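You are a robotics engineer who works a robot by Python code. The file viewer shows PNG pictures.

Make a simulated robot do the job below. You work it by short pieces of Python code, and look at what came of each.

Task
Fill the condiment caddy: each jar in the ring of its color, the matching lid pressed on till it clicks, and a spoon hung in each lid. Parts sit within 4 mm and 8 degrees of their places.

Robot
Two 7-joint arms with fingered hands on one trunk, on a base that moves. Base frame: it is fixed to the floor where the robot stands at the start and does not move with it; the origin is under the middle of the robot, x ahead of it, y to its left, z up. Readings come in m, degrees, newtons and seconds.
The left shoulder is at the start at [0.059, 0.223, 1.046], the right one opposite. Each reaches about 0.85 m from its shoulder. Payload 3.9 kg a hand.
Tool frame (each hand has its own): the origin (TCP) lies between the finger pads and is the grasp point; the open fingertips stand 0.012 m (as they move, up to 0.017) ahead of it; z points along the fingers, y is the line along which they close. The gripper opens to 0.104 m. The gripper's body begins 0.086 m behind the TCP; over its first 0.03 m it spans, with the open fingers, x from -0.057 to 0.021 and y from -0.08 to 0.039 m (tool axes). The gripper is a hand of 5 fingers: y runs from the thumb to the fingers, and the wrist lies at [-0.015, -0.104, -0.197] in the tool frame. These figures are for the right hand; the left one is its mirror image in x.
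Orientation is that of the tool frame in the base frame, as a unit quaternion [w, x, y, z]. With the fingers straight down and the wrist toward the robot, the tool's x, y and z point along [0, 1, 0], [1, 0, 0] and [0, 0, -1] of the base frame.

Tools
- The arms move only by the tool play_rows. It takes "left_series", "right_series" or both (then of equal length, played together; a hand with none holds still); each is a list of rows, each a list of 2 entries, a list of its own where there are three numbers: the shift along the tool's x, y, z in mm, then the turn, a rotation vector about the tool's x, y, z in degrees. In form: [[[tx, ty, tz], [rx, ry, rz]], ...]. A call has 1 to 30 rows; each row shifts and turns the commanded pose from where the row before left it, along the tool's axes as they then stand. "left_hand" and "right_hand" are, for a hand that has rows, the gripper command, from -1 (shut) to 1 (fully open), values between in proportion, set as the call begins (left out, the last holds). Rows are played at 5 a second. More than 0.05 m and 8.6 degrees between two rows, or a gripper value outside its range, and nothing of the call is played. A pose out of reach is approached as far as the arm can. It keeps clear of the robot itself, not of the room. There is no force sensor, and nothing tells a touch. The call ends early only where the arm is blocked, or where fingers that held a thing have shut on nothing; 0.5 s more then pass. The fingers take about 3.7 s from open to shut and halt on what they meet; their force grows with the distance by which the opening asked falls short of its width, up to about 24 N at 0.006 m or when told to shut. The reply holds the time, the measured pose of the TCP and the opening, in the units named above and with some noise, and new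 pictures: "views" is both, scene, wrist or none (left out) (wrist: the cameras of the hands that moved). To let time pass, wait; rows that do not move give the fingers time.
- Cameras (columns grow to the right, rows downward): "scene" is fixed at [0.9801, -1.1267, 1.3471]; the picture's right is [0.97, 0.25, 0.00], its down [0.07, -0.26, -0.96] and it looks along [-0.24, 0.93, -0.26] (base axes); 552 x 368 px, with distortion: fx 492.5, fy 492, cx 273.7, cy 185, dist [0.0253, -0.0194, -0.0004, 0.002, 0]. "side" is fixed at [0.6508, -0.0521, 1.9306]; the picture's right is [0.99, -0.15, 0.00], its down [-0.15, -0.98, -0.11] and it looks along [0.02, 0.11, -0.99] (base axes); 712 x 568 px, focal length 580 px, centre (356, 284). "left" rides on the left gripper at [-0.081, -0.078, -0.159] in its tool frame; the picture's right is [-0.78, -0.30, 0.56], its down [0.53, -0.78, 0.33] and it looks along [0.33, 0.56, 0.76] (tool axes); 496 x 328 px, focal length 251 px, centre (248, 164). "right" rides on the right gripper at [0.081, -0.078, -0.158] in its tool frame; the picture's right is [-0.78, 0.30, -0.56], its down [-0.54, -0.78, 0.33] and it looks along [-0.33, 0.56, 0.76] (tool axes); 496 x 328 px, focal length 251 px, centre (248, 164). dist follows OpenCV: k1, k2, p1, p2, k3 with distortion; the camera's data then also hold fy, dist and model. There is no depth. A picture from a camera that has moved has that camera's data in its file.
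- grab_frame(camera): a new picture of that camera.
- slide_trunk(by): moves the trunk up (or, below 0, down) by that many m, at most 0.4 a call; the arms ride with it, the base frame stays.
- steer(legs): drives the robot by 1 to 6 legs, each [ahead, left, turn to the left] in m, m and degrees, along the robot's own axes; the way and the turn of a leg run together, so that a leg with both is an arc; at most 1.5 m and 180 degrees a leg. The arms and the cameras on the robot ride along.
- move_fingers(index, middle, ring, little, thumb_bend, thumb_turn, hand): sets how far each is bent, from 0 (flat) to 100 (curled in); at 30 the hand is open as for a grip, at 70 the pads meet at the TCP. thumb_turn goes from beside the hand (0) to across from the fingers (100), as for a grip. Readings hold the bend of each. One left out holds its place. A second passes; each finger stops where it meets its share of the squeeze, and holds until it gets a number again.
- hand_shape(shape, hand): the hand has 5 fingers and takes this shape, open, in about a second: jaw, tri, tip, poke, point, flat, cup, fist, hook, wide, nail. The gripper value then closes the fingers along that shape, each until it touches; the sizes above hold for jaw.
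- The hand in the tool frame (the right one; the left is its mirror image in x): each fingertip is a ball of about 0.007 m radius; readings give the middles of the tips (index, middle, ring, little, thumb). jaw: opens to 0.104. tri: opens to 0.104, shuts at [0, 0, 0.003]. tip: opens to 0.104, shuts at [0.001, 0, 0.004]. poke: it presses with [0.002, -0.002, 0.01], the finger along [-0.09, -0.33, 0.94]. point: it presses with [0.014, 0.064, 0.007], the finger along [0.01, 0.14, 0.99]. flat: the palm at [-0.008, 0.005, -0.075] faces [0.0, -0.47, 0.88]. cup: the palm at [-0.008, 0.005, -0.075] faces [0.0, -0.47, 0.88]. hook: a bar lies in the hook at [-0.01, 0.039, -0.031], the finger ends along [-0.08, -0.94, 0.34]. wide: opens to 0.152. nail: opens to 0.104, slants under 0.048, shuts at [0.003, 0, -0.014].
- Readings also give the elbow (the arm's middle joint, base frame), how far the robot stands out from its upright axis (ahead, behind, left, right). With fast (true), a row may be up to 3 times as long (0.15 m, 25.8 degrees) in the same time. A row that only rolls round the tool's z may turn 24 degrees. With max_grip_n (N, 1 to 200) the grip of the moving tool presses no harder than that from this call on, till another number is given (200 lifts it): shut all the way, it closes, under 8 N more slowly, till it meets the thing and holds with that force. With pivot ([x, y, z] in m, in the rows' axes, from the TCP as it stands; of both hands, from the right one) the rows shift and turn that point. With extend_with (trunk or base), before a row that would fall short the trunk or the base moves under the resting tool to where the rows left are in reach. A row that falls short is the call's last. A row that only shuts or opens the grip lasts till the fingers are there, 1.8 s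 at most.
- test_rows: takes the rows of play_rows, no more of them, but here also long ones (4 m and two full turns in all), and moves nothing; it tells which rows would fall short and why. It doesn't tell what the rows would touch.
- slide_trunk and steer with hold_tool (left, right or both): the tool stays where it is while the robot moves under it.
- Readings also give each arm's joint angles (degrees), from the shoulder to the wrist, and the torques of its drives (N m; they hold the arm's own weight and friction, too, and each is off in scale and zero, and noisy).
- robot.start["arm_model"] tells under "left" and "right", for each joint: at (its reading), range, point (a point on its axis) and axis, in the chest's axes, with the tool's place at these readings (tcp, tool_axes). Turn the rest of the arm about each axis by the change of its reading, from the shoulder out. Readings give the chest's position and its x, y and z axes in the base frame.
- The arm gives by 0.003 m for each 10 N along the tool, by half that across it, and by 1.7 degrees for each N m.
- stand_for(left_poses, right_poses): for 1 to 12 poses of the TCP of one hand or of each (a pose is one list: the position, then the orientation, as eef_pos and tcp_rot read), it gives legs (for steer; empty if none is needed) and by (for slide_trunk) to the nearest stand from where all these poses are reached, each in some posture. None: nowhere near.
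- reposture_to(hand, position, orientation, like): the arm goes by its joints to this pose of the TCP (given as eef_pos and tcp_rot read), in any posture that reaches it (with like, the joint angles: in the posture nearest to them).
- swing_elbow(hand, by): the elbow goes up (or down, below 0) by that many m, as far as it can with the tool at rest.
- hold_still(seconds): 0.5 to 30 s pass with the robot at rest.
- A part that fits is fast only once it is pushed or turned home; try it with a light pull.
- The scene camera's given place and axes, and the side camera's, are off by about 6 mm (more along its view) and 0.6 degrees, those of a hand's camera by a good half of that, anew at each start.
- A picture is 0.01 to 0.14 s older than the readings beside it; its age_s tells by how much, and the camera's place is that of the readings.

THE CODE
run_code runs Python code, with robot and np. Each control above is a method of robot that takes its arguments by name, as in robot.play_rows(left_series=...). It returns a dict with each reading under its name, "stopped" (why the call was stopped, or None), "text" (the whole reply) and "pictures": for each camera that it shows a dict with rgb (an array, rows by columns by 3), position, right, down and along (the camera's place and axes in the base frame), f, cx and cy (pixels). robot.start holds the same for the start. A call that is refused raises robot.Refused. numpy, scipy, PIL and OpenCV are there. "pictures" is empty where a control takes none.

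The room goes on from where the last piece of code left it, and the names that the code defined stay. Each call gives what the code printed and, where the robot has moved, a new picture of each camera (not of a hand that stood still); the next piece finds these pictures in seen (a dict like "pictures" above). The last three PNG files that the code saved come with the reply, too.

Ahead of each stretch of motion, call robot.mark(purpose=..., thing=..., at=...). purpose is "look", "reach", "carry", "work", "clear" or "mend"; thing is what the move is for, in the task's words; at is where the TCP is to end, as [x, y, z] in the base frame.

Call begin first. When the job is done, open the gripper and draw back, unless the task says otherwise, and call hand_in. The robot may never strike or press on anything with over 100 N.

Request:
begin()

```text
The code runs in /workdir/runs/start0.
time: 0.0
left_eef_pos: [0.5041, 0.3612, 1.1242]
left_tcp_rot: [0.0, 0.707, 0.707, -0.001]
left_grip_width: 0.1036
left_shape: jaw
left_bend: [30.0, 30.0, 30.0, 30.0, 30.0, 97.0]
left_fingertips: [[-0.0059, 0.0578, 0.0027], [0.0117, 0.0588, 0.0038], [0.0286, 0.0603, 0.0003], [0.0436, 0.0574, -0.0187], [-0.0001, -0.0589, 0.0013]]
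left_joint angles: [102.4, 53.0, -35.3, 93.0, 69.3, -115.3, 25.5]
left_joint torques: [13.75, -1.35, 5.15, 1.62, -0.35, 0.85, 0.05]
left_elbow: [0.269, 0.4778, 1.072]
right_eef_pos: [0.5293, -0.18, 1.1209]
right_tcp_rot: [0.0, 0.707, 0.707, -0.001]
right_grip_width: 0.1038
right_shape: jaw
right_bend: [30.0, 30.0, 30.0, 30.0, 30.0, 97.0]
right_fingertips: [[0.0058, 0.0571, 0.003], [-0.011, 0.0594, 0.0048], [-0.0281, 0.0582, -0.0007], [-0.0428, 0.0574, -0.0186], [-0.0005, -0.058, 0.0019]]
right_joint angles: [113.2, 36.1, -55.5, 95.3, -108.3, 110.5, -130.0]
right_joint torques: [14.91, -1.49, 3.61, -0.3, -0.67, -0.29, -0.1]
right_elbow: [0.3233, -0.4016, 1.1208]
trunk travel left (down, up): [-0.171, 0.22]
robot x, y, heading: [0.0016, 0.0017, -0.2]
stands out: [0.605, 0.425, 0.556, 0.482]
chest position: [0.0227, 0.0001, 1.0522]
chest axes: [[0.9846, -0.0001, -0.1746], [0.0, 1.0, -0.0007], [0.1746, 0.0007, 0.9846]]
at 0 s; pictures: scene, right, left, side
```

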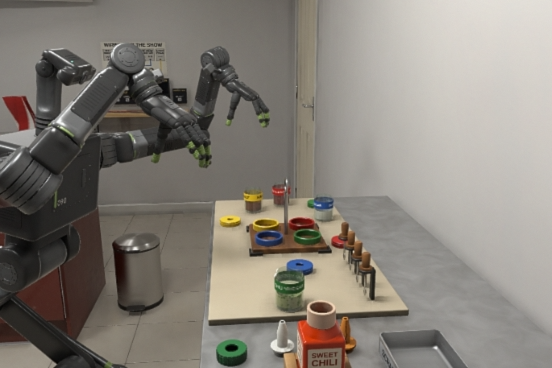

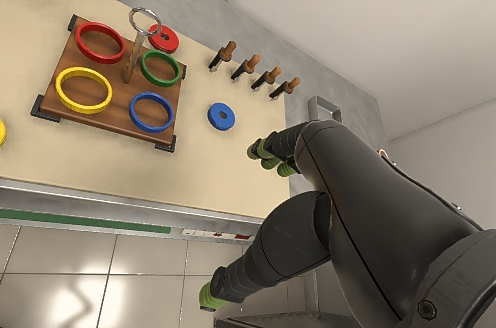

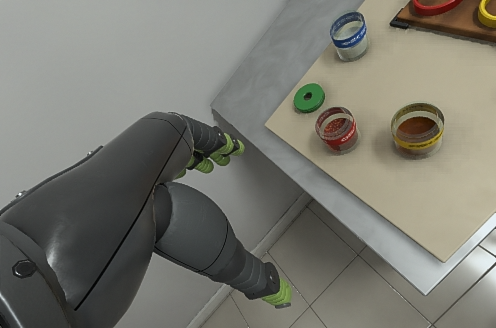

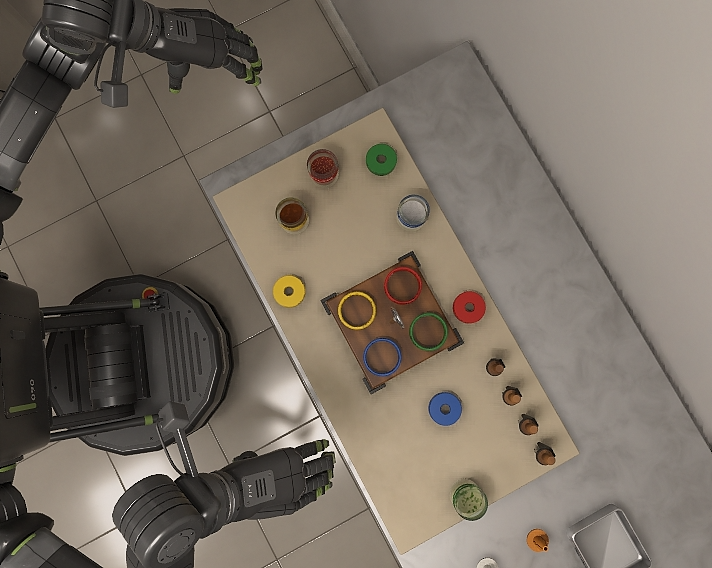

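```python
import cv2, json
from PIL import Image
S=robot.start
print(S.keys())
for k,p in S['pictures'].items():
    print(k,{a:(b if a!='rgb' else b.shape) for a,b in p.items()})
print(json.dumps(S['arm_model'],default=lambda x: np.array(x).tolist()))
def crop(p,x0,y0,x1,y1,s,name):
    im=p['rgb'] if isinstance(p,dict) else p
    c=cv2.resize(np.ascontiguousarray(im[y0:y1,x0:x1]),None,fx=s,fy=s,interpolation=cv2.INTER_CUBIC)
    Image.fromarray(c).save(name)
P=S['pictures']
crop(P['scene'],200,165,420,335,6,'a.png')
crop(P['side'],250,120,600,540,3,'b.png')
crop(P['right'],0,0,330,170,4,'c.png')
```

```text
dict_keys(['stopped', 'text', 'time', 'left_eef_pos', 'left_tcp_rot', 'left_grip_width', 'left_shape', 'left_bend', 'left_fingertips', 'left_joint angles', 'left_joint torques', 'left_elbow', 'right_eef_pos', 'right_tcp_rot', 'right_grip_width', 'right_shape', 'right_bend', 'right_fingertips', 'right_joint angles', 'right_joint torques', 'right_elbow', 'trunk travel left (down, up)', 'robot x, y, heading', 'stands out', 'chest position', 'chest axes', 'pictures', 'arm_model'])
scene {'position': array([ 0.9801, -1.1267,  1.3471]), 'right': array([0.9694, 0.2455, 0.    ]), 'down': array([ 0.065 , -0.2568, -0.9643]), 'along': array([-0.2367,  0.9348, -0.2649]), 'f': 492.5, 'cx': 273.7, 'cy': 185.0, 'fy': 492.0, 'dist': array([ 0.0253, -0.0194, -0.0004,  0.002 ,  0.    ]), 'model': 'radial', 'age_s': 0.073, 'rgb': (368, 552, 3)}
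right {'position': array([ 0.4514, -0.0979,  1.2786]), 'right': array([ 0.2965, -0.7757,  0.557 ]), 'down': array([-0.7773, -0.5349, -0.3312]), 'along': array([ 0.5548, -0.3348, -0.7616]), 'f': 250.7, 'cx': 248.0, 'cy': 164.0, 'age_s': 0.031, 'rgb': (328, 496, 3)}
left {'position': array([0.4255, 0.2796, 1.2847]), 'right': array([-0.2968, -0.7766, -0.5556]), 'down': array([-0.777 ,  0.5348, -0.3323]), 'along': array([ 0.5551,  0.3331, -0.7622]), 'f': 250.7, 'cx': 248.0, 'cy': 164.0, 'age_s': 0.032, 'rgb': (328, 496, 3)}
side {'position': array([ 0.6508, -0.0521,  1.9306]), 'right': array([ 0.9891, -0.1472,  0.    ]), 'down': array([-0.1463, -0.9833, -0.1081]), 'along': array([ 0.0159,  0.1069, -0.9941]), 'f': 579.6, 'cx': 356.0, 'cy': 284.0, 'age_s': 0.088, 'rgb': (568, 712, 3)}
{"left": {"at": [102.37, 53.02, -35.28, 93.02, 69.29, -115.28, 25.49], "range": [[-66.0, 170.0], [-23.0, 147.0], [-147.0, 147.0], [2.0, 144.0], [-164.0, 164.0], [-115.0, 115.0], [-172.0, 172.0]], "point": [[0.0376, 0.1528, 0.0004], [0.0376, 0.2223, 0.0005], [0.0953, 0.3008, 0.0133], [0.2355, 0.477, 0.0612], [0.271, 0.4549, 0.1508], [0.3209, 0.3748, 0.3335], [0.3612, 0.3748, 0.296]], "axis": [[0.0001, -1.0, -0.0007], [-0.2163, -0.0007, 0.9763], [-0.5872, -0.7988, -0.1307], [0.7617, -0.4907, -0.4232], [-0.2426, 0.3897, -0.8884], [-0.2927, -0.9025, -0.3159], [-0.7327, -0.0006, 0.6805]], "slides": [false, false, false, false, false, false, false], "tcp": [0.4583, 0.3599, 0.1576], "tool_axes": [[-0.0002, 1.0, 0.0007], [0.9845, 0.0, 0.1757], [0.1757, 0.0008, -0.9845]]}, "right": {"at": [113.23, 36.13, -55.54, 95.29, -108.33, 110.52, -129.99], "range": [[-66.0, 170.0], [-23.0, 147.0], [-147.0, 147.0], [2.0, 144.0], [-164.0, 164.0], [-115.0, 115.0], [-172.0, 172.0]], "point": [[0.0377, -0.1543, 0.0002],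 [0.0377, -0.2238, 0.0002], [0.1106, -0.2818, 0.0316], [0.2851, -0.4037, 0.1192], [0.315, -0.3448, 0.1927], [0.3464, -0.1974, 0.3325], [0.3867, -0.1973, 0.2951]], "axis": [[0.0001, -1.0, -0.0007], [0.3964, 0.0007, -0.9181], [0.7416, -0.5897, 0.3197], [-0.633, -0.4575, 0.6245], [0.1527, 0.7171, 0.6801], [-0.5214, 0.643, -0.5609], [0.7328, 0.0005, -0.6805]], "slides": [false, false, false, false, false, false, false], "tcp": [0.4839, -0.1822, 0.1567], "tool_axes": [[0.0, 1.0, 0.0007], [0.9844, -0.0001, 0.1757], [0.1757, 0.0007, -0.9844]]}}
at 0 s; pictures: a.png, b.png, c.png
```

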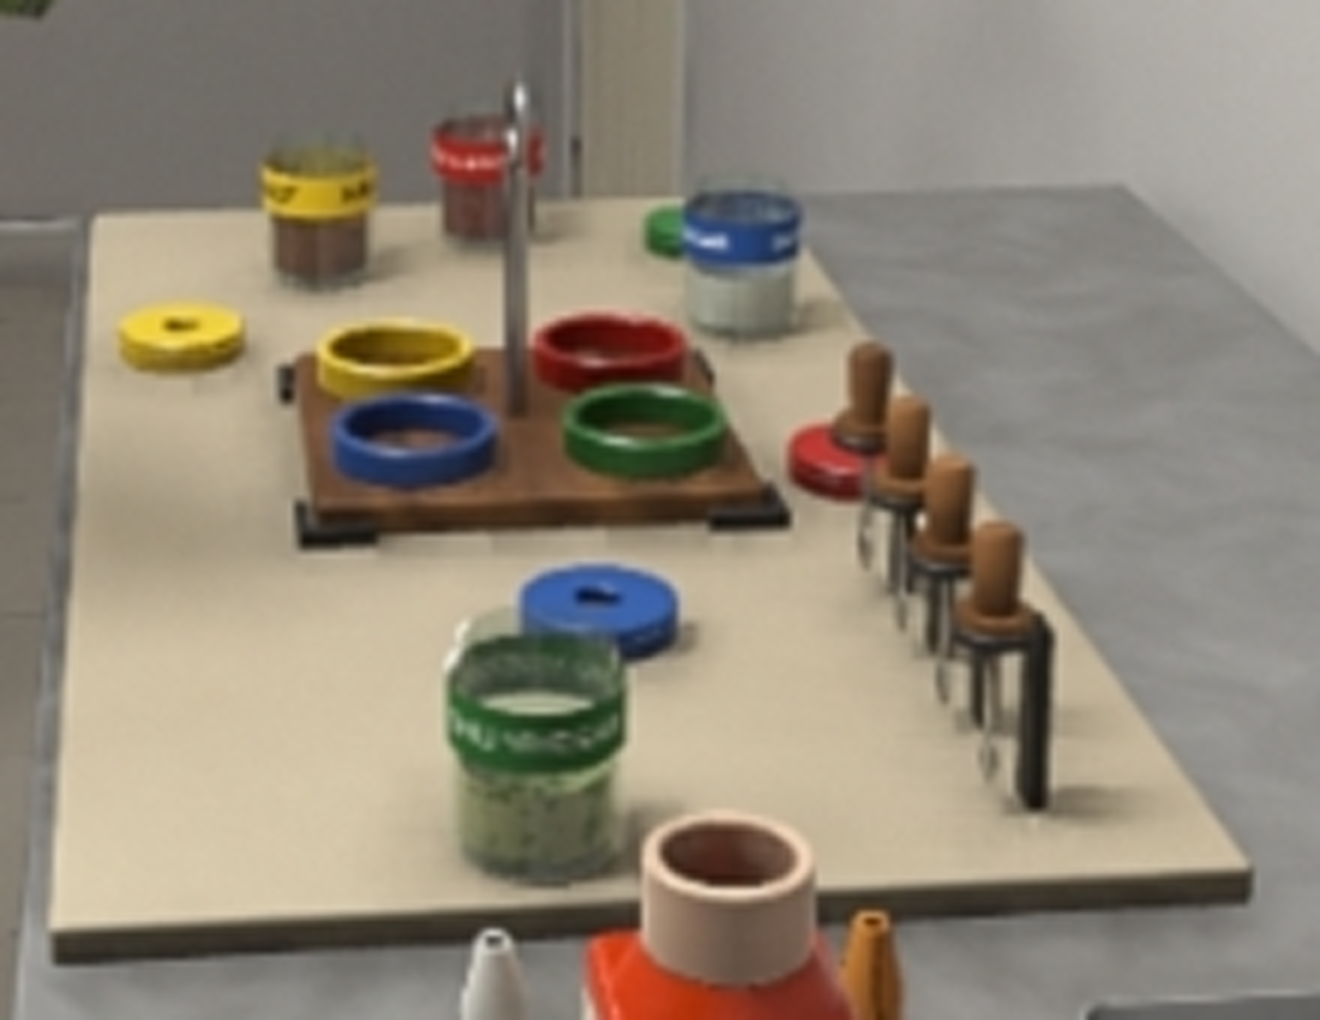

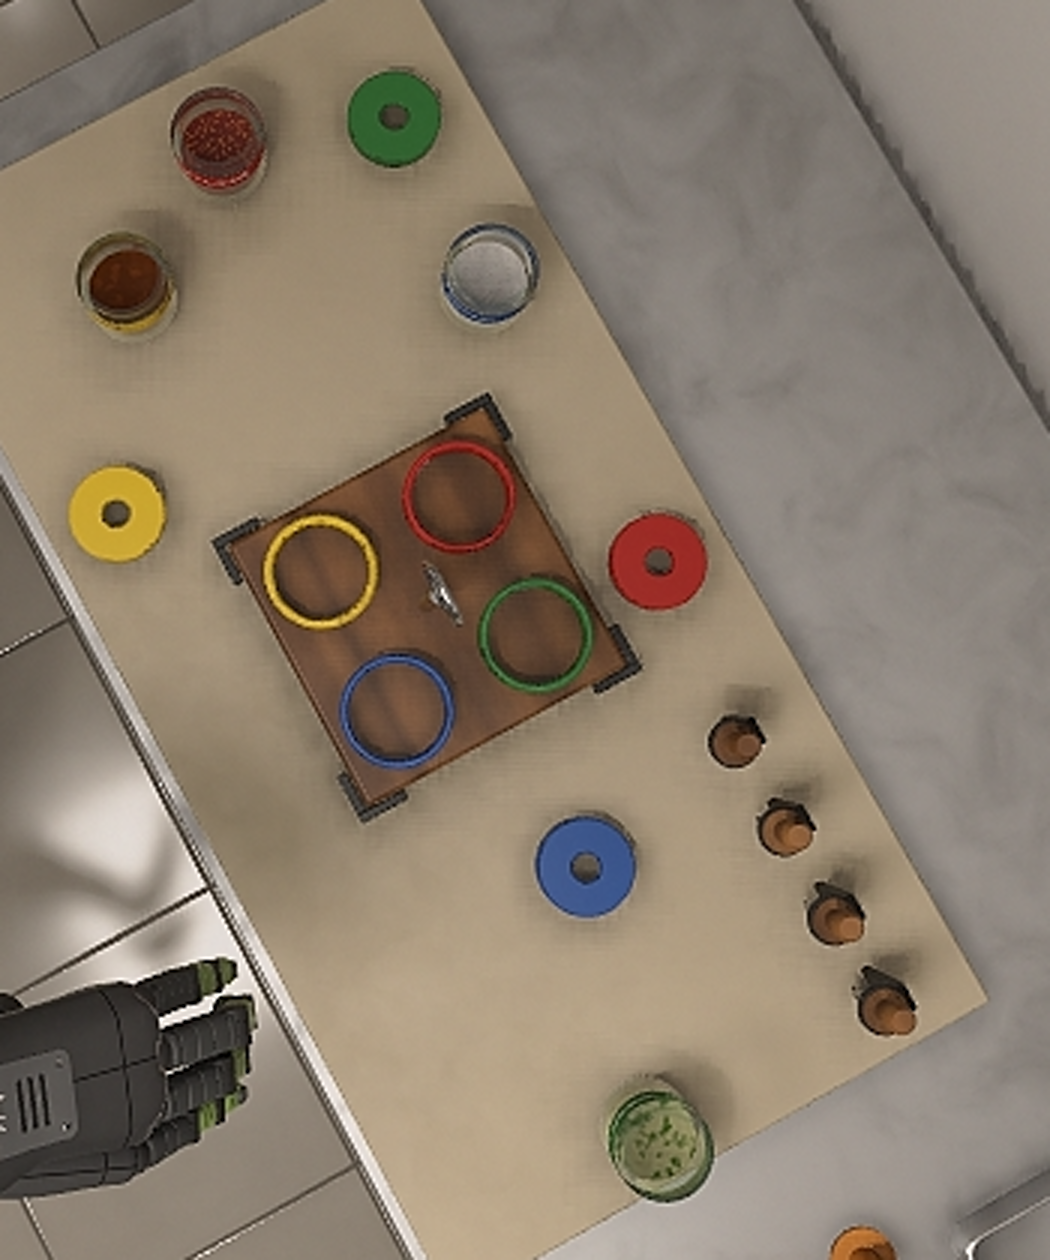

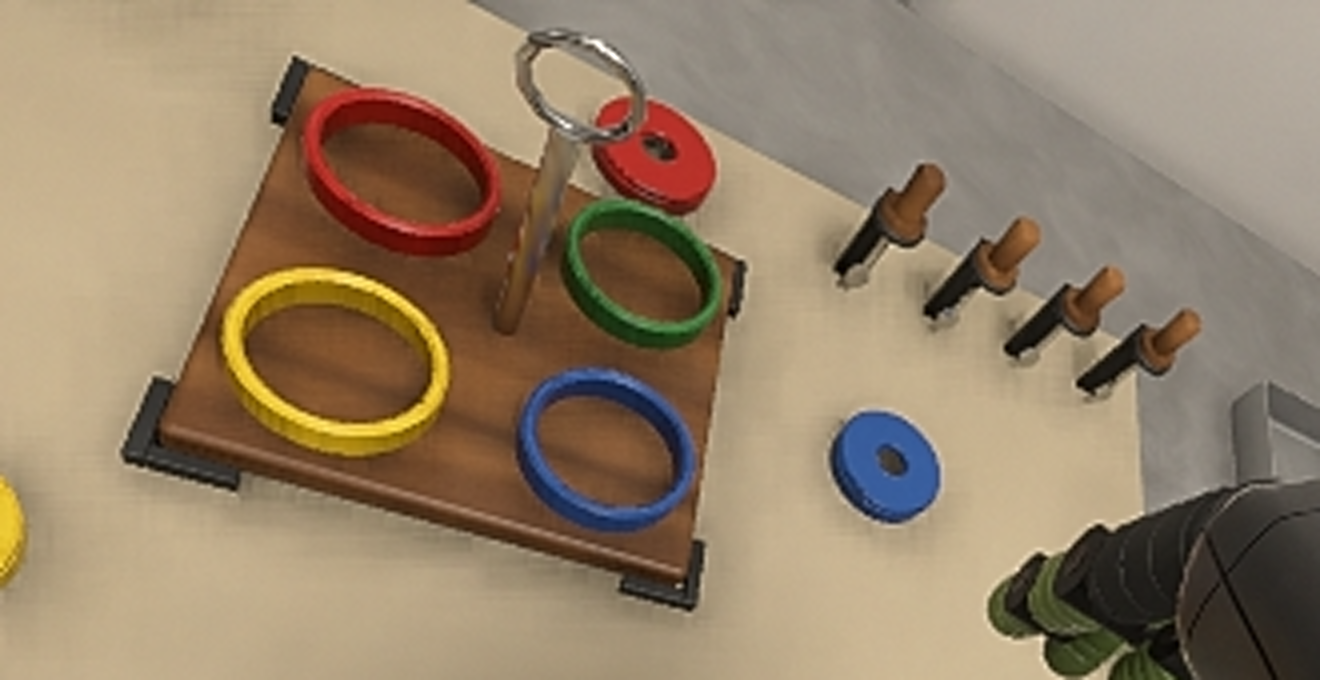

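```python
def avg(cam,n=8):
    ps=[robot.grab_frame(camera=cam) for _ in range(n)]
    q=[r['pictures'][cam] for r in ps]
    p=dict(q[-1])
    p['rgbf']=np.mean([a['rgb'].astype(float) for a in q],0)
    p['rgb']=np.clip(p['rgbf']+.5,0,255).astype(np.uint8)
    for k in ['position','right','down','along']:
        p[k]=np.mean([a[k] for a in q],0)
    return p
r=robot.grab_frame(camera='left'); print(r.keys()); print(r['text'])
A0={c:avg(c) for c in ['scene','side','left','right']}
print(robot.grab_frame(camera='left')['text'])
crop(A0['left'],270,0,496,180,6,'a.png')
crop(A0['scene'],320,205,400,315,10,'b.png')
crop(A0['right'],195,30,315,140,10,'c.png')
```

```text
dict_keys(['stopped', 'text', 'taken', 'pictures'])
taken
taken
at 0 s; pictures: a.png, b.png, c.png
```

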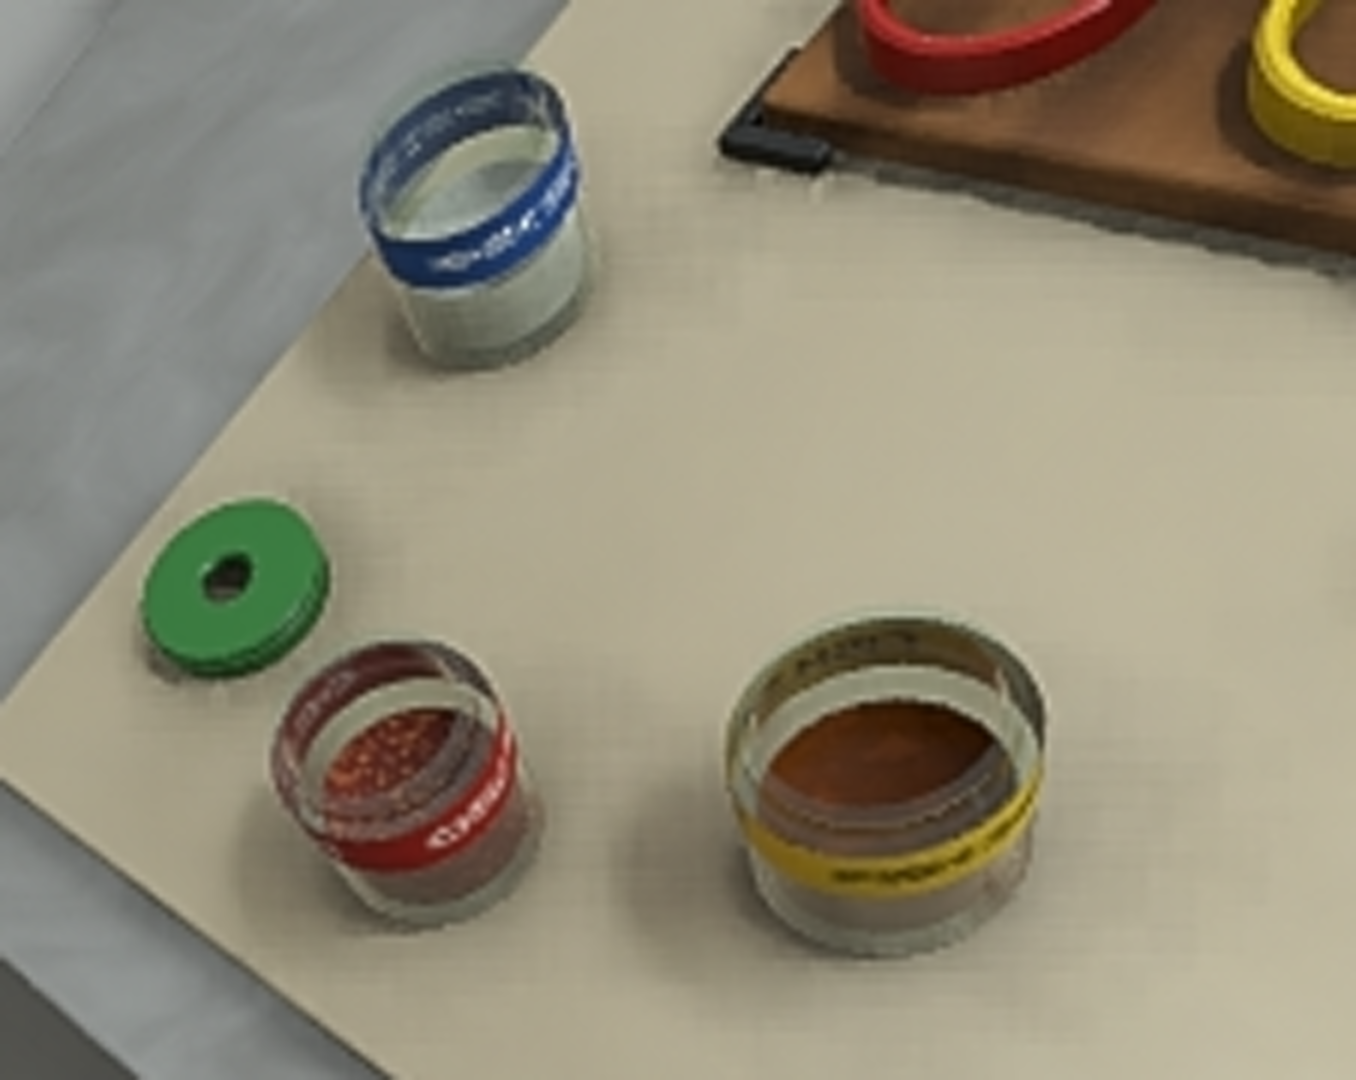

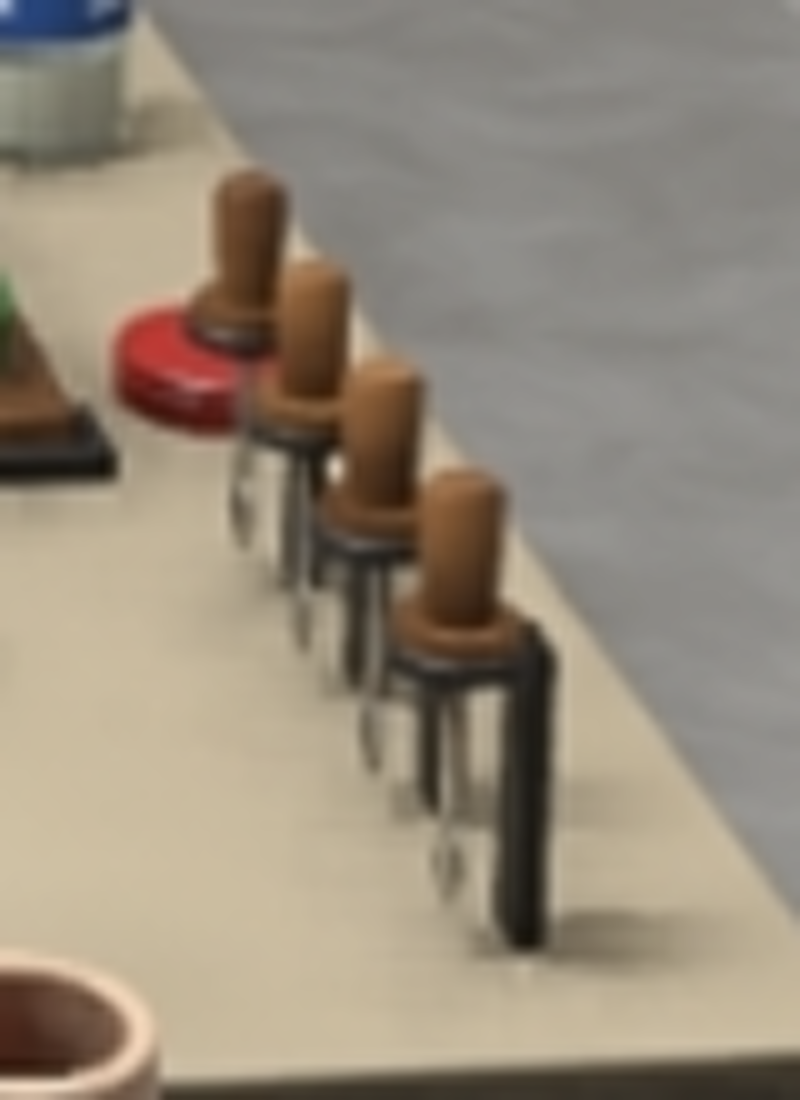

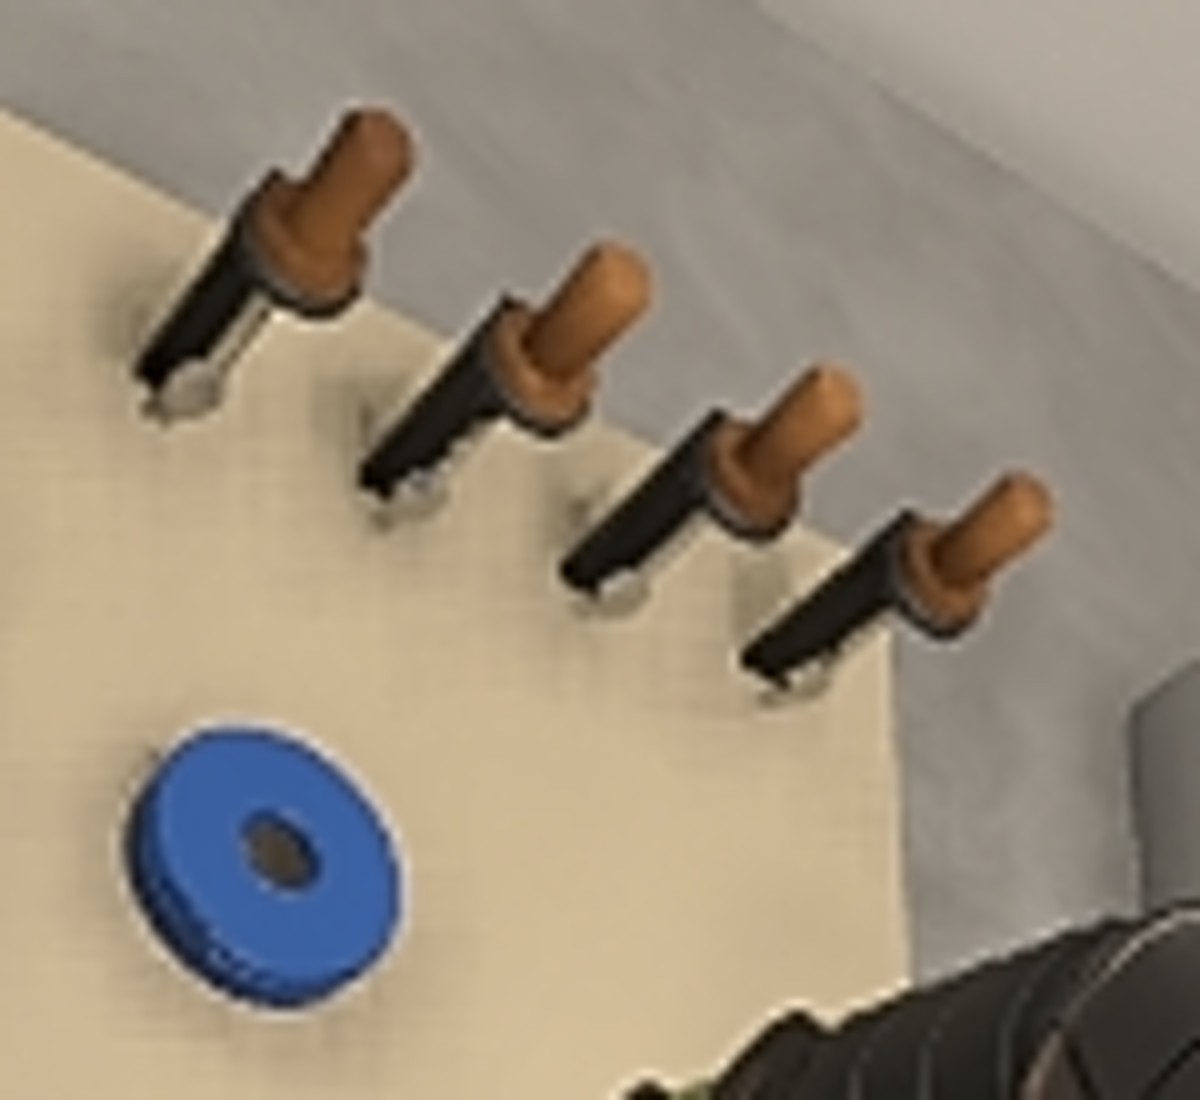

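```python
from scipy.spatial.transform import Rotation as Rot
from scipy.optimize import least_squares
np.set_printoptions(precision=4,suppress=True,linewidth=160)
def Rc(p):
    M=np.array([p['right'],p['down'],p['along']]).T
    u,s,v=np.linalg.svd(M); return u@v
def proj(p,X):
    X=np.atleast_2d(X); c=(X-p['position'])@Rc(p)
    x=c[:,0]/c[:,2]; y=c[:,1]/c[:,2]
    if 'dist' in p:
        k1,k2,p1,p2,k3=p['dist']; r2=x*x+y*y; g=1+k1*r2+k2*r2**2+k3*r2**3
        x,y=x*g+2*p1*x*y+p2*(r2+2*x*x), y*g+p1*(r2+2*y*y)+2*p2*x*y
    return np.stack([p['f']*x+p['cx'],p.get('fy',p['f'])*y+p['cy']],1)
def ray(p,uv):
    x=(uv[0]-p['cx'])/p['f']; y=(uv[1]-p['cy'])/p.get('fy',p['f'])
    if 'dist' in p:
        x,y=cv2.undistortPoints(np.array([[[x,y]]],float),np.eye(3),np.array(p['dist']))[0,0]
    d=Rc(p)@np.array([x,y,1.]); return d/np.linalg.norm(d)
def onz(p,uv,z):
    d=ray(p,uv); return p['position']+d*(z-p['position'][2])/d[2]
def tri(obs):
    A=np.zeros((3,3));b=np.zeros(3)
    for p,uv in obs:
        d=ray(p,uv);M=np.eye(3)-np.outer(d,d);A+=M;b+=M@p['position']
    X=np.linalg.solve(A,b)
    return X,[np.round(proj(p,X)[0]-uv,1).tolist() for p,uv in obs]
sc=lambda x,y:(200+x/6,165+y/6)
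sd=lambda x,y:(250+x/3,120+y/3)
rt=lambda x,y:(x/4,y/4)
lf=lambda x,y:(270+x/6,y/6)
OB={
'lidY':dict(scene=sc(181,325),side=sd(117,513)),
'lidG':dict(side=sd(394,117),left=lf(227,577)),
'lidR':dict(side=sd(658,562),right=rt(659,147)),
'lidB':dict(scene=sc(599,596),side=sd(586,867),right=rt(892,460)),
'ringY':dict(scene=sc(395,346),side=sd(321,572),right=rt(335,351)),
'ringR':dict(scene=sc(611,339),side=sd(459,496),right=rt(402,162)),
'ringG':dict(scene=sc(645,413),side=sd(535,635),right=rt(645,265)),
'ringB':dict(scene=sc(414,422),side=sd(397,711),right=rt(609,443)),
'sp1':dict(scene=sc(870,349),side=sd(746,745),right=rt(929,177)),
'sp2':dict(scene=sc(909,403),side=sd(797,836),right=rt(1024,231)),
'sp3':dict(scene=sc(950,463),side=sd(849,927),right=rt(1110,279)),
'sp4':dict(scene=sc(997,530),side=sd(901,1019),right=rt(1187,322)),
'matFR':dict(scene=sc(1252,868),side=sd(988,998),right=rt(1135,360)),
'matNL':dict(scene=sc(93,214),side=(214,197),left=(443,261)),
'matFL':dict(side=(383.5,108.5),left=(264.5,124)),
'matNR':dict(scene=sc(52,935),side=(401,554)),
}
for k,o in OB.items():
    print(k,*tri([(A0[c],np.array(uv)) for c,uv in o.items()]))
```

```text
lidY [0.552  0.0648 0.9052] [[-1.7, -0.1], [2.4, -1.2]]
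lidG [0.7471 0.2788 0.9102] [[0.3, -1.4], [1.4, -0.2]]
lidR [ 0.8584 -0.0089  0.9071] [[-0.8, -2.0], [2.0, 1.1]]
lidB [ 0.7918 -0.1769  0.9041] [[-2.3, 0.9], [1.3, -2.7], [1.7, -0.3]]
ringY [0.6639 0.0159 0.9204] [[-2.3, 0.5], [0.7, -3.5], [4.4, -0.1]]
ringR [0.7509 0.0478 0.9198] [[-2.4, 0.7], [1.1, -3.4], [3.7, 0.3]]
ringG [ 0.7821 -0.0394  0.9212] [[-2.4, 0.8], [1.4, -3.1], [2.6, 0.0]]
ringB [ 0.6955 -0.0709  0.921 ] [[-2.3, 0.8], [0.8, -3.0], [2.8, -0.7]]
sp1 [ 0.8777 -0.1154  0.9823] [[-2.4, 1.3], [1.5, -3.2], [2.3, -0.2]]
sp2 [ 0.8966 -0.167   0.982 ] [[-2.5, 1.5], [1.6, -3.3], [2.3, -0.3]]
sp3 [ 0.9152 -0.2187  0.982 ] [[-2.4, 1.6], [1.4, -3.0], [2.1, -0.4]]
sp4 [ 0.9339 -0.2702  0.982 ] [[-2.5, 1.7], [1.4, -2.9], [2.0, -0.5]]
matFR [ 1.0137 -0.2911  0.8877] [[-3.5, 2.6], [1.3, -0.8], [1.0, -2.0]]
matNL [0.4351 0.2599 0.8894] [[-1.6, 0.2], [0.9, -1.5], [-1.1, -2.3]]
matFL [0.7666 0.3787 0.8972] [[0.1, -1.7], [1.5, -0.3]]
matNR [ 0.6784 -0.4119  0.8905] [[-1.9, -0.1], [1.7, -1.0]]
at 0 s; pictures: none, as the robot has not moved
```

```python
crop(A0['scene'],235,172,345,262,12,'a.png')
crop(A0['side'],310,240,495,400,7,'b.png')
crop(A0['scene'],260,250,325,320,14,'c.png')
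print(tri([(A0['scene'],np.array(sc(518,80))),(A0['side'],np.array(sd(443,594))),(A0['right'],np.array(rt(600,38)))]))
print(tri([(A0['scene'],np.array(sc(516,412))),(A0['right'],np.array(rt(507,325)))]))
```

```text
(array([ 0.7239, -0.0133,  1.0494]), [[-2.2, 0.2], [2.1, -3.5], [3.2, 1.8]])
(array([ 0.7259, -0.0082,  0.9047]), [[-1.0, 0.8], [0.3, -1.9]])
at 0 s; pictures: a.png, b.png, c.png
```

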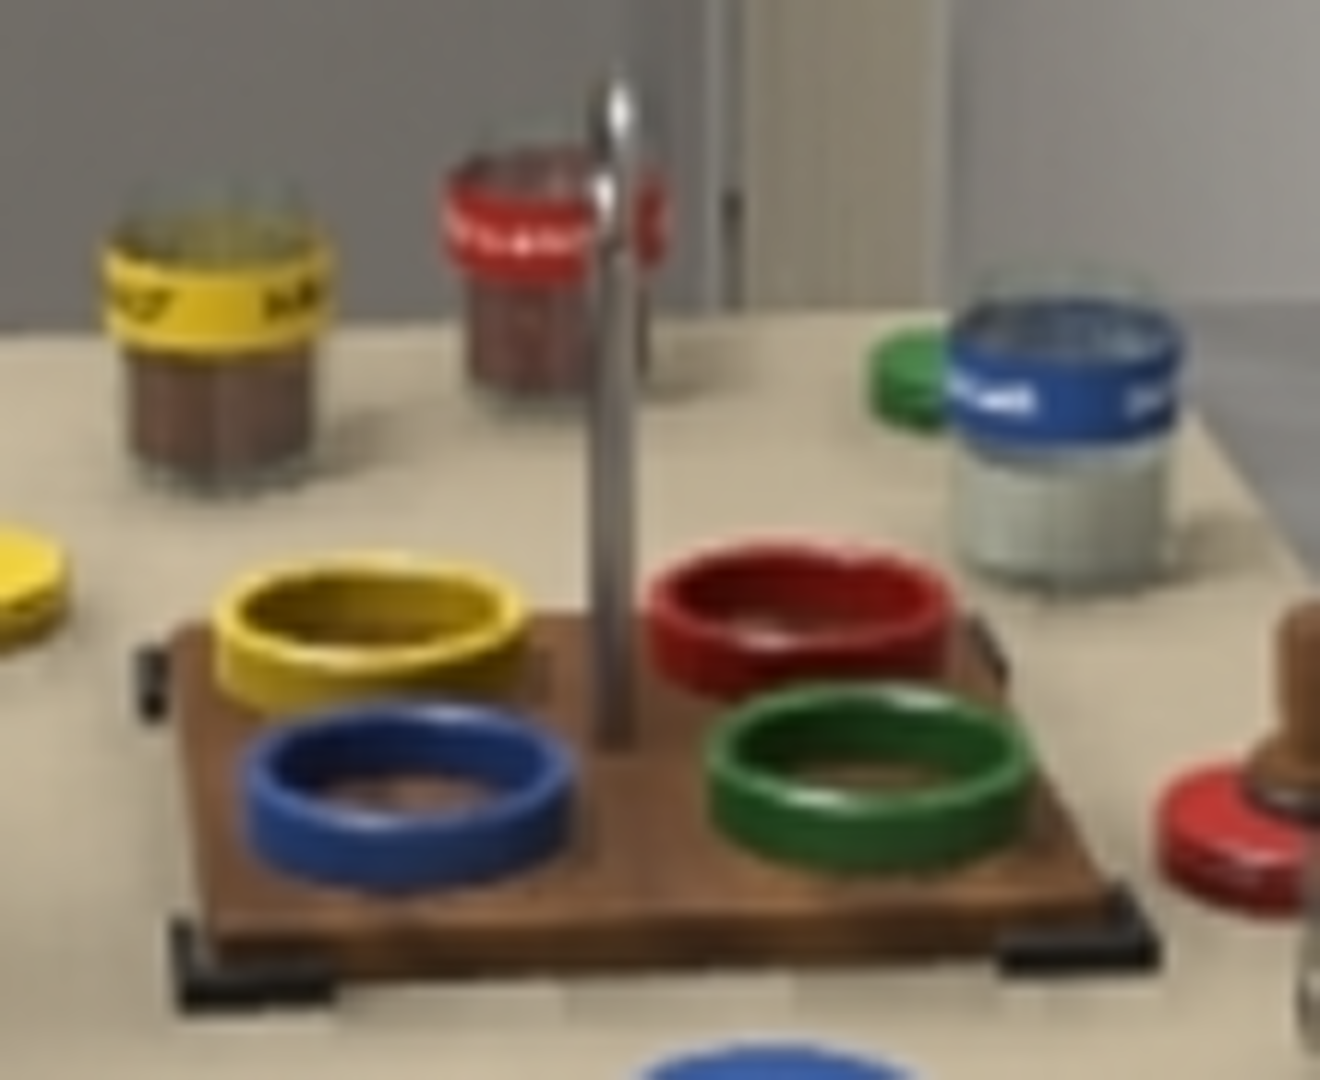

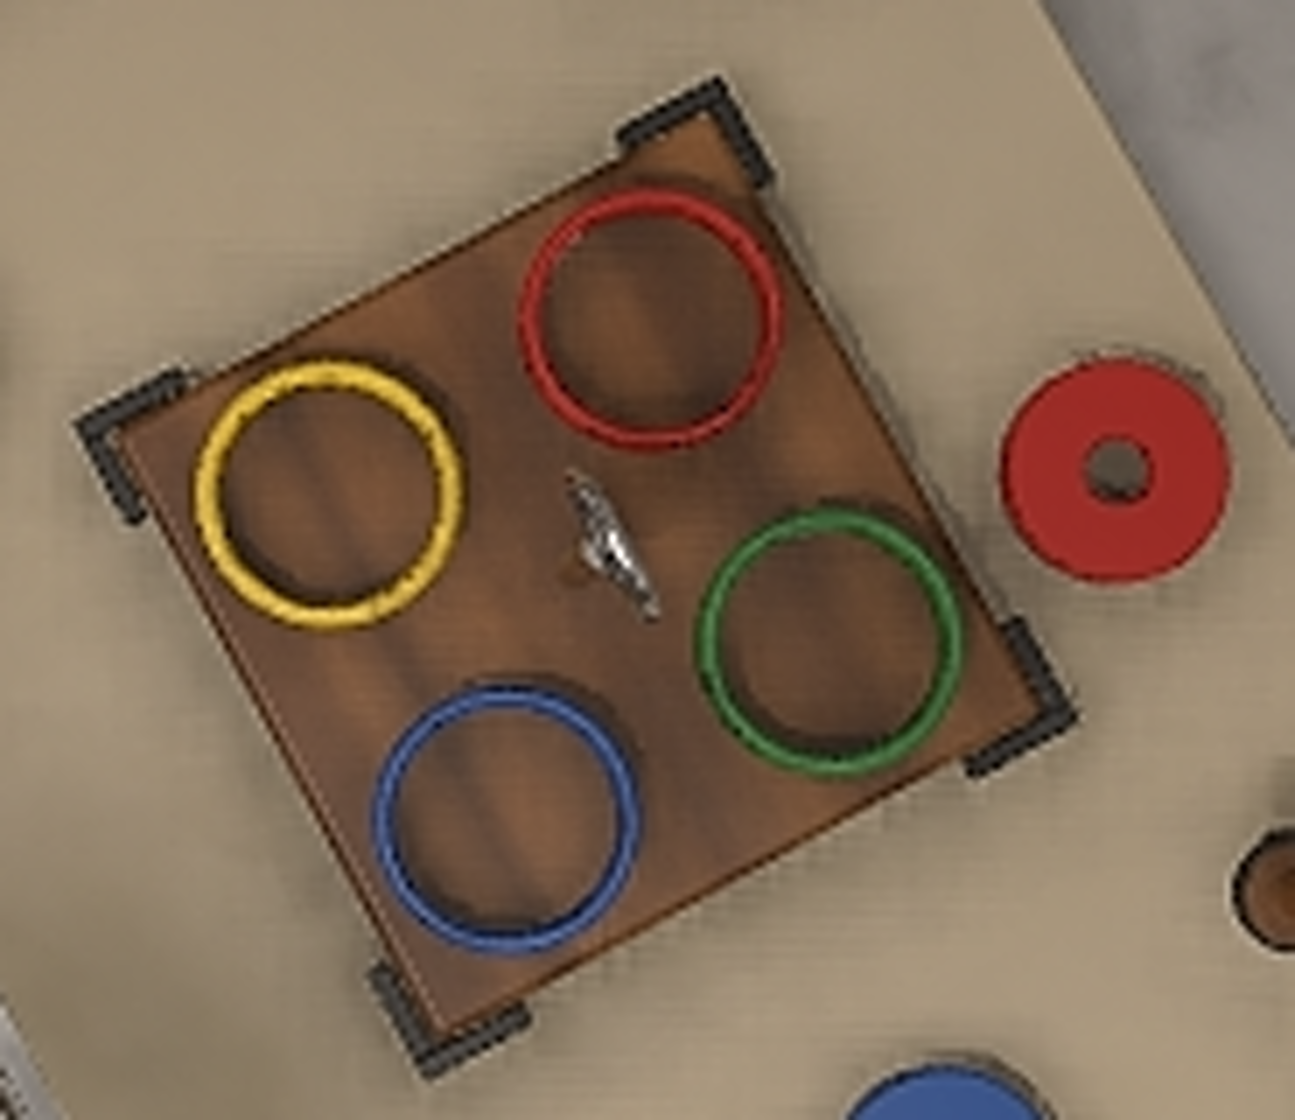

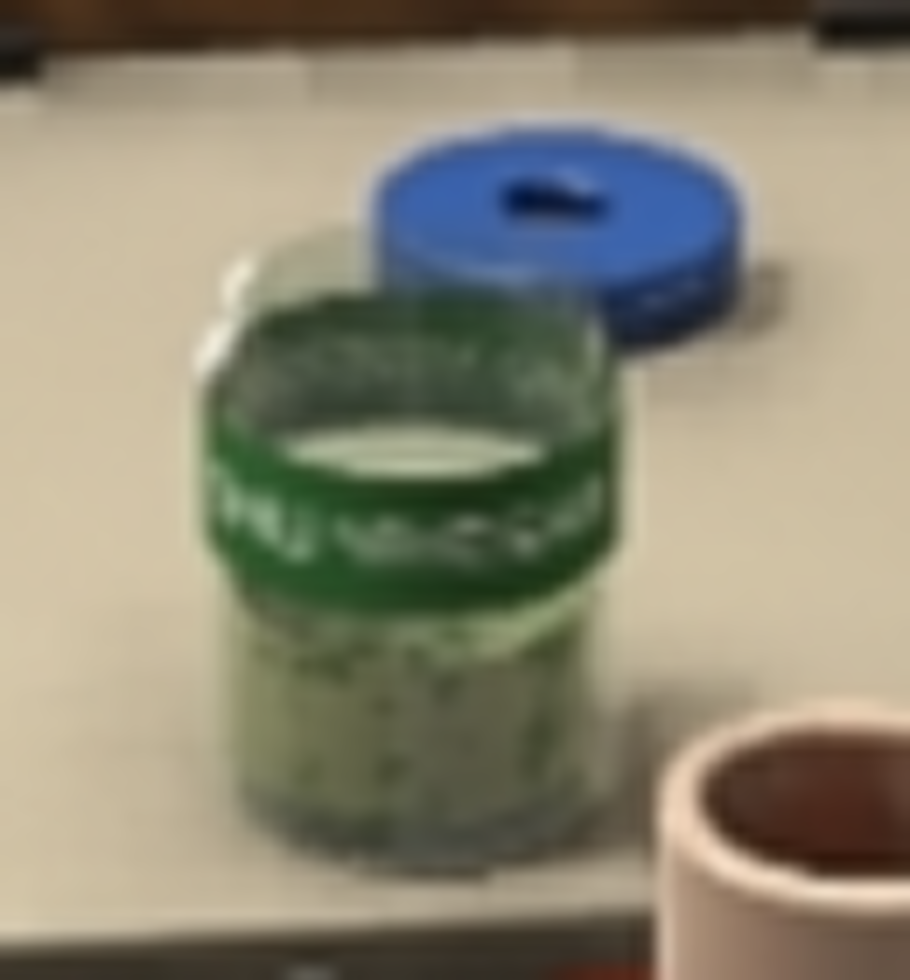

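```python
from scipy.ndimage import map_coordinates, gaussian_filter
CAL={c:np.zeros(6) for c in ['scene','side','left','right']}
SIG={'scene':np.array([.004,.004,.008,.007,.007,.007]),'side':np.array([.004,.004,.008,.007,.007,.007]),
     'left':np.array([.0022,.0022,.004,.004,.004,.004]),'right':np.array([.0022,.0022,.004,.004,.004,.004])}
def corr(p,d):
    q=dict(p);R=Rc(p);q['position']=p['position']+R@d[:3];R2=R@Rot.from_rotvec(d[3:6]).as_matrix()
    q['right'],q['down'],q['along']=R2.T;return q
names=list(OB)
def f(x):
    r=[]
    C={c:corr(A0[c],x[6*i:6*i+6]) for i,c in enumerate(CAL)}
    for i,c in enumerate(CAL): r+=list(x[6*i:6*i+6]/SIG[c])
    X=dict(zip(names,x[24:].reshape(-1,3)))
    for k in names:
        for c,uv in OB[k].items(): r+=list((proj(C[c],X[k])[0]-uv)/(0.8 if k[:3]=='mat' else .4))
    for g in ['lid','ring','sp','mat']:
        z=np.array([X[k][2] for k in names if k.startswith(g)]); r+=list((z-z.mean())/.0003)
    return np.array(r)
x0=np.r_[np.zeros(24),np.ravel([tri([(A0[c],np.array(uv)) for c,uv in OB[k].items()])[0] for k in names])]
s=least_squares(f,x0,loss='soft_l1',x_scale=.001)
for i,c in enumerate(CAL): CAL[c]=s.x[6*i:6*i+6]; print(c,CAL[c][:3]*1000,np.degrees(CAL[c][3:]))
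X0=dict(zip(names,s.x[24:].reshape(-1,3)))
C0={c:corr(A0[c],CAL[c]) for c in CAL}
for k in names: print(k,X0[k],[np.round(proj(C0[c],X0[k])[0]-uv,1).tolist() for c,uv in OB[k].items()])
J={'Y':dict(scene=(235+217/12,172+292/12),side=sd(126,283)),'R':dict(scene=(235+556/12,172+218/12),side=sd(218,140)),
   'B':dict(scene=(235+1066/12,172+376/12),side=sd(490,274)),'G':dict(scene=(260+412/14,250+452/14),side=sd(660,1145))}
for k,o in J.items():
    X0['jar'+k],e=tri([(C0[c],np.array(uv)) for c,uv in o.items()]); print(k,X0['jar'+k],e)
```

```text
scene [-0.8847  1.4929  7.1695] [ 0.1844 -0.3229  0.5029]
side [-0.3334 -2.6916 -4.0608] [ 0.0974 -0.03    0.0724]
left [0.3884 0.9823 2.0548] [-0.1026  0.0363  0.0156]
right [ 3.1676 -0.3614  0.1001] [0.0462 0.2887 0.0555]
lidY [0.5472 0.0675 0.9093] [[0.0, -0.4], [-0.0, 0.1]]
lidG [0.7466 0.2822 0.9093] [[0.0, 0.0], [-0.0, 0.0]]
lidR [ 0.8598 -0.0089  0.9094] [[0.3, 0.1], [-0.5, 0.2]]
lidB [ 0.7883 -0.1773  0.9093] [[0.1, -0.2], [0.1, 0.2], [-0.3, 0.2]]
ringY [0.6612 0.0145 0.9256] [[-0.1, -0.0], [-0.2, -0.3], [0.3, -0.1]]
ringR [0.7476 0.046  0.9255] [[-0.1, -0.3], [-0.1, 0.0], [0.1, -0.1]]
ringG [ 0.7789 -0.0406  0.9257] [[0.0, 0.1], [0.2, 0.0], [-0.3, 0.2]]
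ringB [ 0.6928 -0.072   0.9256] [[-0.0, 0.3], [-0.0, 0.1], [-0.1, -0.2]]
sp1 [ 0.874  -0.1162  0.9863] [[-0.0, 0.1], [0.0, -0.1], [0.0, 0.1]]
sp2 [ 0.8927 -0.1677  0.9863] [[-0.2, 0.1], [0.0, -0.3], [0.3, 0.0]]
sp3 [ 0.9113 -0.2191  0.9863] [[0.1, 0.1], [-0.1, -0.1], [0.3, -0.0]]
sp4 [ 0.9299 -0.2704  0.9863] [[0.1, 0.0], [-0.1, -0.1], [0.2, -0.1]]
matFR [ 1.0093 -0.2896  0.8934] [[-0.0, -0.1], [-0.1, 1.0], [-0.9, -2.2]]
matNL [0.4321 0.2617 0.8935] [[0.6, 0.4], [-0.4, 0.2], [-0.1, -0.0]]
matFL [0.7675 0.383  0.8935] [[0.3, -0.1], [0.3, 0.3]]
matNR [ 0.6742 -0.4095  0.8934] [[0.2, -0.2], [-0.1, 0.1]]
Y [0.5734 0.1977 0.9365] [[0.1, -0.0], [-0.1, 0.1]]
R [0.6393 0.2746 0.938 ] [[-0.0, 0.0], [0.1, -0.0]]
B [0.785  0.1711 0.9376] [[0.0, -0.0], [-0.1, 0.0]]
G [ 0.7993 -0.3279  0.9412] [[-0.0, 0.0], [0.0, -0.0]]
at 0 s; pictures: none, as the robot has not moved
```

```python
def circ(c,z,r,th): return np.stack([c[0]+r*np.cos(th),c[1]+r*np.sin(th),np.full_like(th,z)],1)
def facing(p,c,r,th):
    n=np.stack([np.cos(th),np.sin(th)],1); v=p['position'][:2]-(np.array(c[:2])+r*n)
    return (n*v).sum(1)/np.linalg.norm(v,axis=1)
def find_edges(p,c,z,r,th,win=1.6,thr=8):
    uv=proj(p,circ(c,z,r,th)); t=proj(p,circ(c,z,r,th+1e-3))-uv; t/=np.linalg.norm(t,axis=1)[:,None]
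    n=np.stack([t[:,1],-t[:,0]],1); ss=np.arange(-win-.5,win+.51,.1)
    if 'sm' not in p: p['sm']=gaussian_filter(p.get('rgbf',p['rgb'].astype(float)),(.5,.5,0))
    Q=uv[:,None,:]+ss[None,:,None]*n[:,None,:]
    I=np.stack([map_coordinates(p['sm'][...,k],[Q[...,1]-.5,Q[...,0]-.5],order=1,mode='nearest') for k in range(3)],-1)
    G=np.linalg.norm(I[:,10:]-I[:,:-10],axis=2); s2=ss[5:-5]
    G=gaussian_filter(G,(0,2),mode='nearest'); i=G.argmax(1)
    H,W=p['rgb'].shape[:2]
    ok=(i>0)&(i<len(s2)-1)&(G.max(1)>thr)&(uv[:,0]>3)&(uv[:,0]<W-3)&(uv[:,1]>3)&(uv[:,1]<H-3)
    return th[ok],(uv+s2[i][:,None]*n)[ok],n[ok]
M=dict(zmat=.8935,lidz=.9093,lidr=.0285,holer=.009,ringz=.9256,ringz0=.9085,ringR=.033,ringr=.028,labz1=.947,labz0=.929,jarr=.027)
for k in 'YRGB':
    for g in ['lid','ring','jar']:
        M[g+k+'x'],M[g+k+'y']=X0[g+k][:2]
# feature: (object, z key, r key, side)
def feats(o,cam):
    if o[:3]=='lid': return [(o,'lidz','lidr','far'),(o,'zmat','lidr','near'),(o,'lidz','holer','near')]
    if o[:4]=='ring': return [(o,'ringz','ringR','far'),(o,'ringz0','ringR','near'),(o,'ringz','ringr','near')]+([(o,'ringz0','ringr','far')] if cam!='scene' else [])
    if o[:3]=='jar': return [(o,'labz1','jarr','far'),(o,'labz0','jarr','near')]+([(o,'labz1','jarr','near')] if cam!='side' else [])
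VIS0={'scene':['lidY','lidB','ringY','ringR','ringG','ringB','jarY','jarR','jarB','jarG'],
'side':[g+k for g in ['lid','ring','jar'] for k in 'YRGB'],
'left':['lidG','jarY','jarR','jarB','ringR'],
'right':['lidB','ringY','ringR','ringG','ringB','lidR']}
def collect(p,cam,objs,M,win=1.6):
    E=[]
    for o in objs:
        for (o,zk,rk,sdn) in feats(o,cam):
            c=(M[o+'x'],M[o+'y']); d=np.linalg.norm(p['position']-[*c,M[zk]])
            th=np.linspace(0,2*np.pi,max(12,int(2*np.pi*M[rk]*p['f']/d/2)),endpoint=False)
            fa=facing(p,c,M[rk],th); th=th[fa>0.05] if sdn=='near' else th[fa<-0.05]
            if len(th): E.append(((o,zk,rk),)+find_edges(p,c,M[zk],M[rk],th,win))
    return E
def eres(p,E,M):
    P3=np.concatenate([circ((M[o+'x'],M[o+'y']),M[zk],M[rk],th) for (o,zk,rk),th,uv,n in E])
    return ((proj(p,P3)-np.concatenate([e[2] for e in E]))*np.concatenate([e[3] for e in E])).sum(1)
for it in range(4):
    EE={c:collect(corr(A0[c],CAL[c]),c,VIS0[c],M,1.6 if it<2 else 1.1) for c in CAL}
    ks=list(M)
    def f(x):
        m=dict(zip(ks,x[24:]));r=[]
        for i,c in enumerate(CAL):
            r+=[x[6*i:6*i+6]/SIG[c]*.5,eres(corr(A0[c],x[6*i:6*i+6]),EE[c],m)/.5]
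        return np.concatenate(r)
    s=least_squares(f,np.r_[np.concatenate(list(CAL.values())),[M[k] for k in ks]],loss='soft_l1',x_scale=.001)
    M=dict(zip(ks,s.x[24:]))
    for i,c in enumerate(CAL): CAL[c]=s.x[6*i:6*i+6]
for c in CAL: print(c,CAL[c][:3]*1000,np.degrees(CAL[c][3:]),np.median(abs(eres(corr(A0[c],CAL[c]),EE[c],M))))
print({k:round(float(v),4) for k,v in M.items()})
def overlay(p,curves,box,s,name,pts=None):
    x0,y0,x1,y1=box
    im=cv2.resize(np.ascontiguousarray(p['rgb'][y0:y1,x0:x1]),None,fx=s,fy=s,interpolation=cv2.INTER_CUBIC)
    for c in curves:
        for u in (proj(p,c)-[x0,y0])*s-.5:
            if abs(u).max()<1e4: cv2.circle(im,(int(round(u[0])),int(round(u[1]))),1,(0,255,255),-1)
    if pts is not None:
        for u in (pts-[x0,y0])*s-.5: cv2.circle(im,(int(round(u[0])),int(round(u[1]))),1,(255,0,255),-1)
    if name: Image.fromarray(im).save(name)
    return im
TH=np.linspace(0,2*np.pi,48,endpoint=False)
def curves(objs,cam): return [circ((M[o+'x'],M[o+'y']),M[zk],M[rk],TH) for o in objs for (_,zk,rk,_) in feats(o,cam)]
C0={c:corr(A0[c],CAL[c]) for c in CAL}
ex=[circ((M['jar'+k+'x'],M['jar'+k+'y']),M['zmat']+h,r,TH) for k in 'YRGB' for h,r in [(0,.026),(.064,.0245)]]
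overlay(C0['scene'],curves(VIS0['scene'],'scene')+ex,(210,175,360,320),8,'a.png')
overlay(C0['left'],curves(VIS0['left'],'left')+ex,(280,0,470,170),7,'b.png')
overlay(C0['right'],curves(VIS0['right'],'right'),(40,10,250,140),6,'c.png')
```

```text
scene [-1.4836 -5.2777 -3.4891] [ 0.0509 -0.4187  0.2737] 0.28051218316093085
side [ 4.5415 -0.3596  1.3864] [ 0.2253 -0.3844 -0.0681] 0.22508531810901358
left [1.7436 1.7038 1.9204] [-0.0125 -0.0162  0.0531] 0.14222096680707244
right [ 0.3064 -0.8781 -0.6201] [-0.0081  0.3434  0.0038] 0.19294251412779753
{'zmat': 0.8975, 'lidz': 0.9103, 'lidr': 0.0278, 'holer': 0.0087, 'ringz': 0.9271, 'ringz0': 0.9131, 'ringR': 0.0321, 'ringr': 0.0286, 'labz1': 0.9525, 'labz0': 0.9327, 'jarr': 0.027, 'lidYx': 0.5455, 'lidYy': 0.0672, 'ringYx': 0.6602, 'ringYy': 0.0146, 'jarYx': 0.5721, 'jarYy': 0.196, 'lidRx': 0.8576, 'lidRy': -0.0076, 'ringRx': 0.7462, 'ringRy': 0.0459, 'jarRx': 0.6377, 'jarRy': 0.2732, 'lidGx': 0.7444, 'lidGy': 0.2818, 'ringGx': 0.7774, 'ringGy': -0.04, 'jarGx': 0.7981, 'jarGy': -0.325, 'lidBx': 0.7864, 'lidBy': -0.1755, 'ringBx': 0.6916, 'ringBy': -0.0713, 'jarBx': 0.7822, 'jarBy': 0.17}
at 0 s; pictures: a.png, b.png, c.png
```

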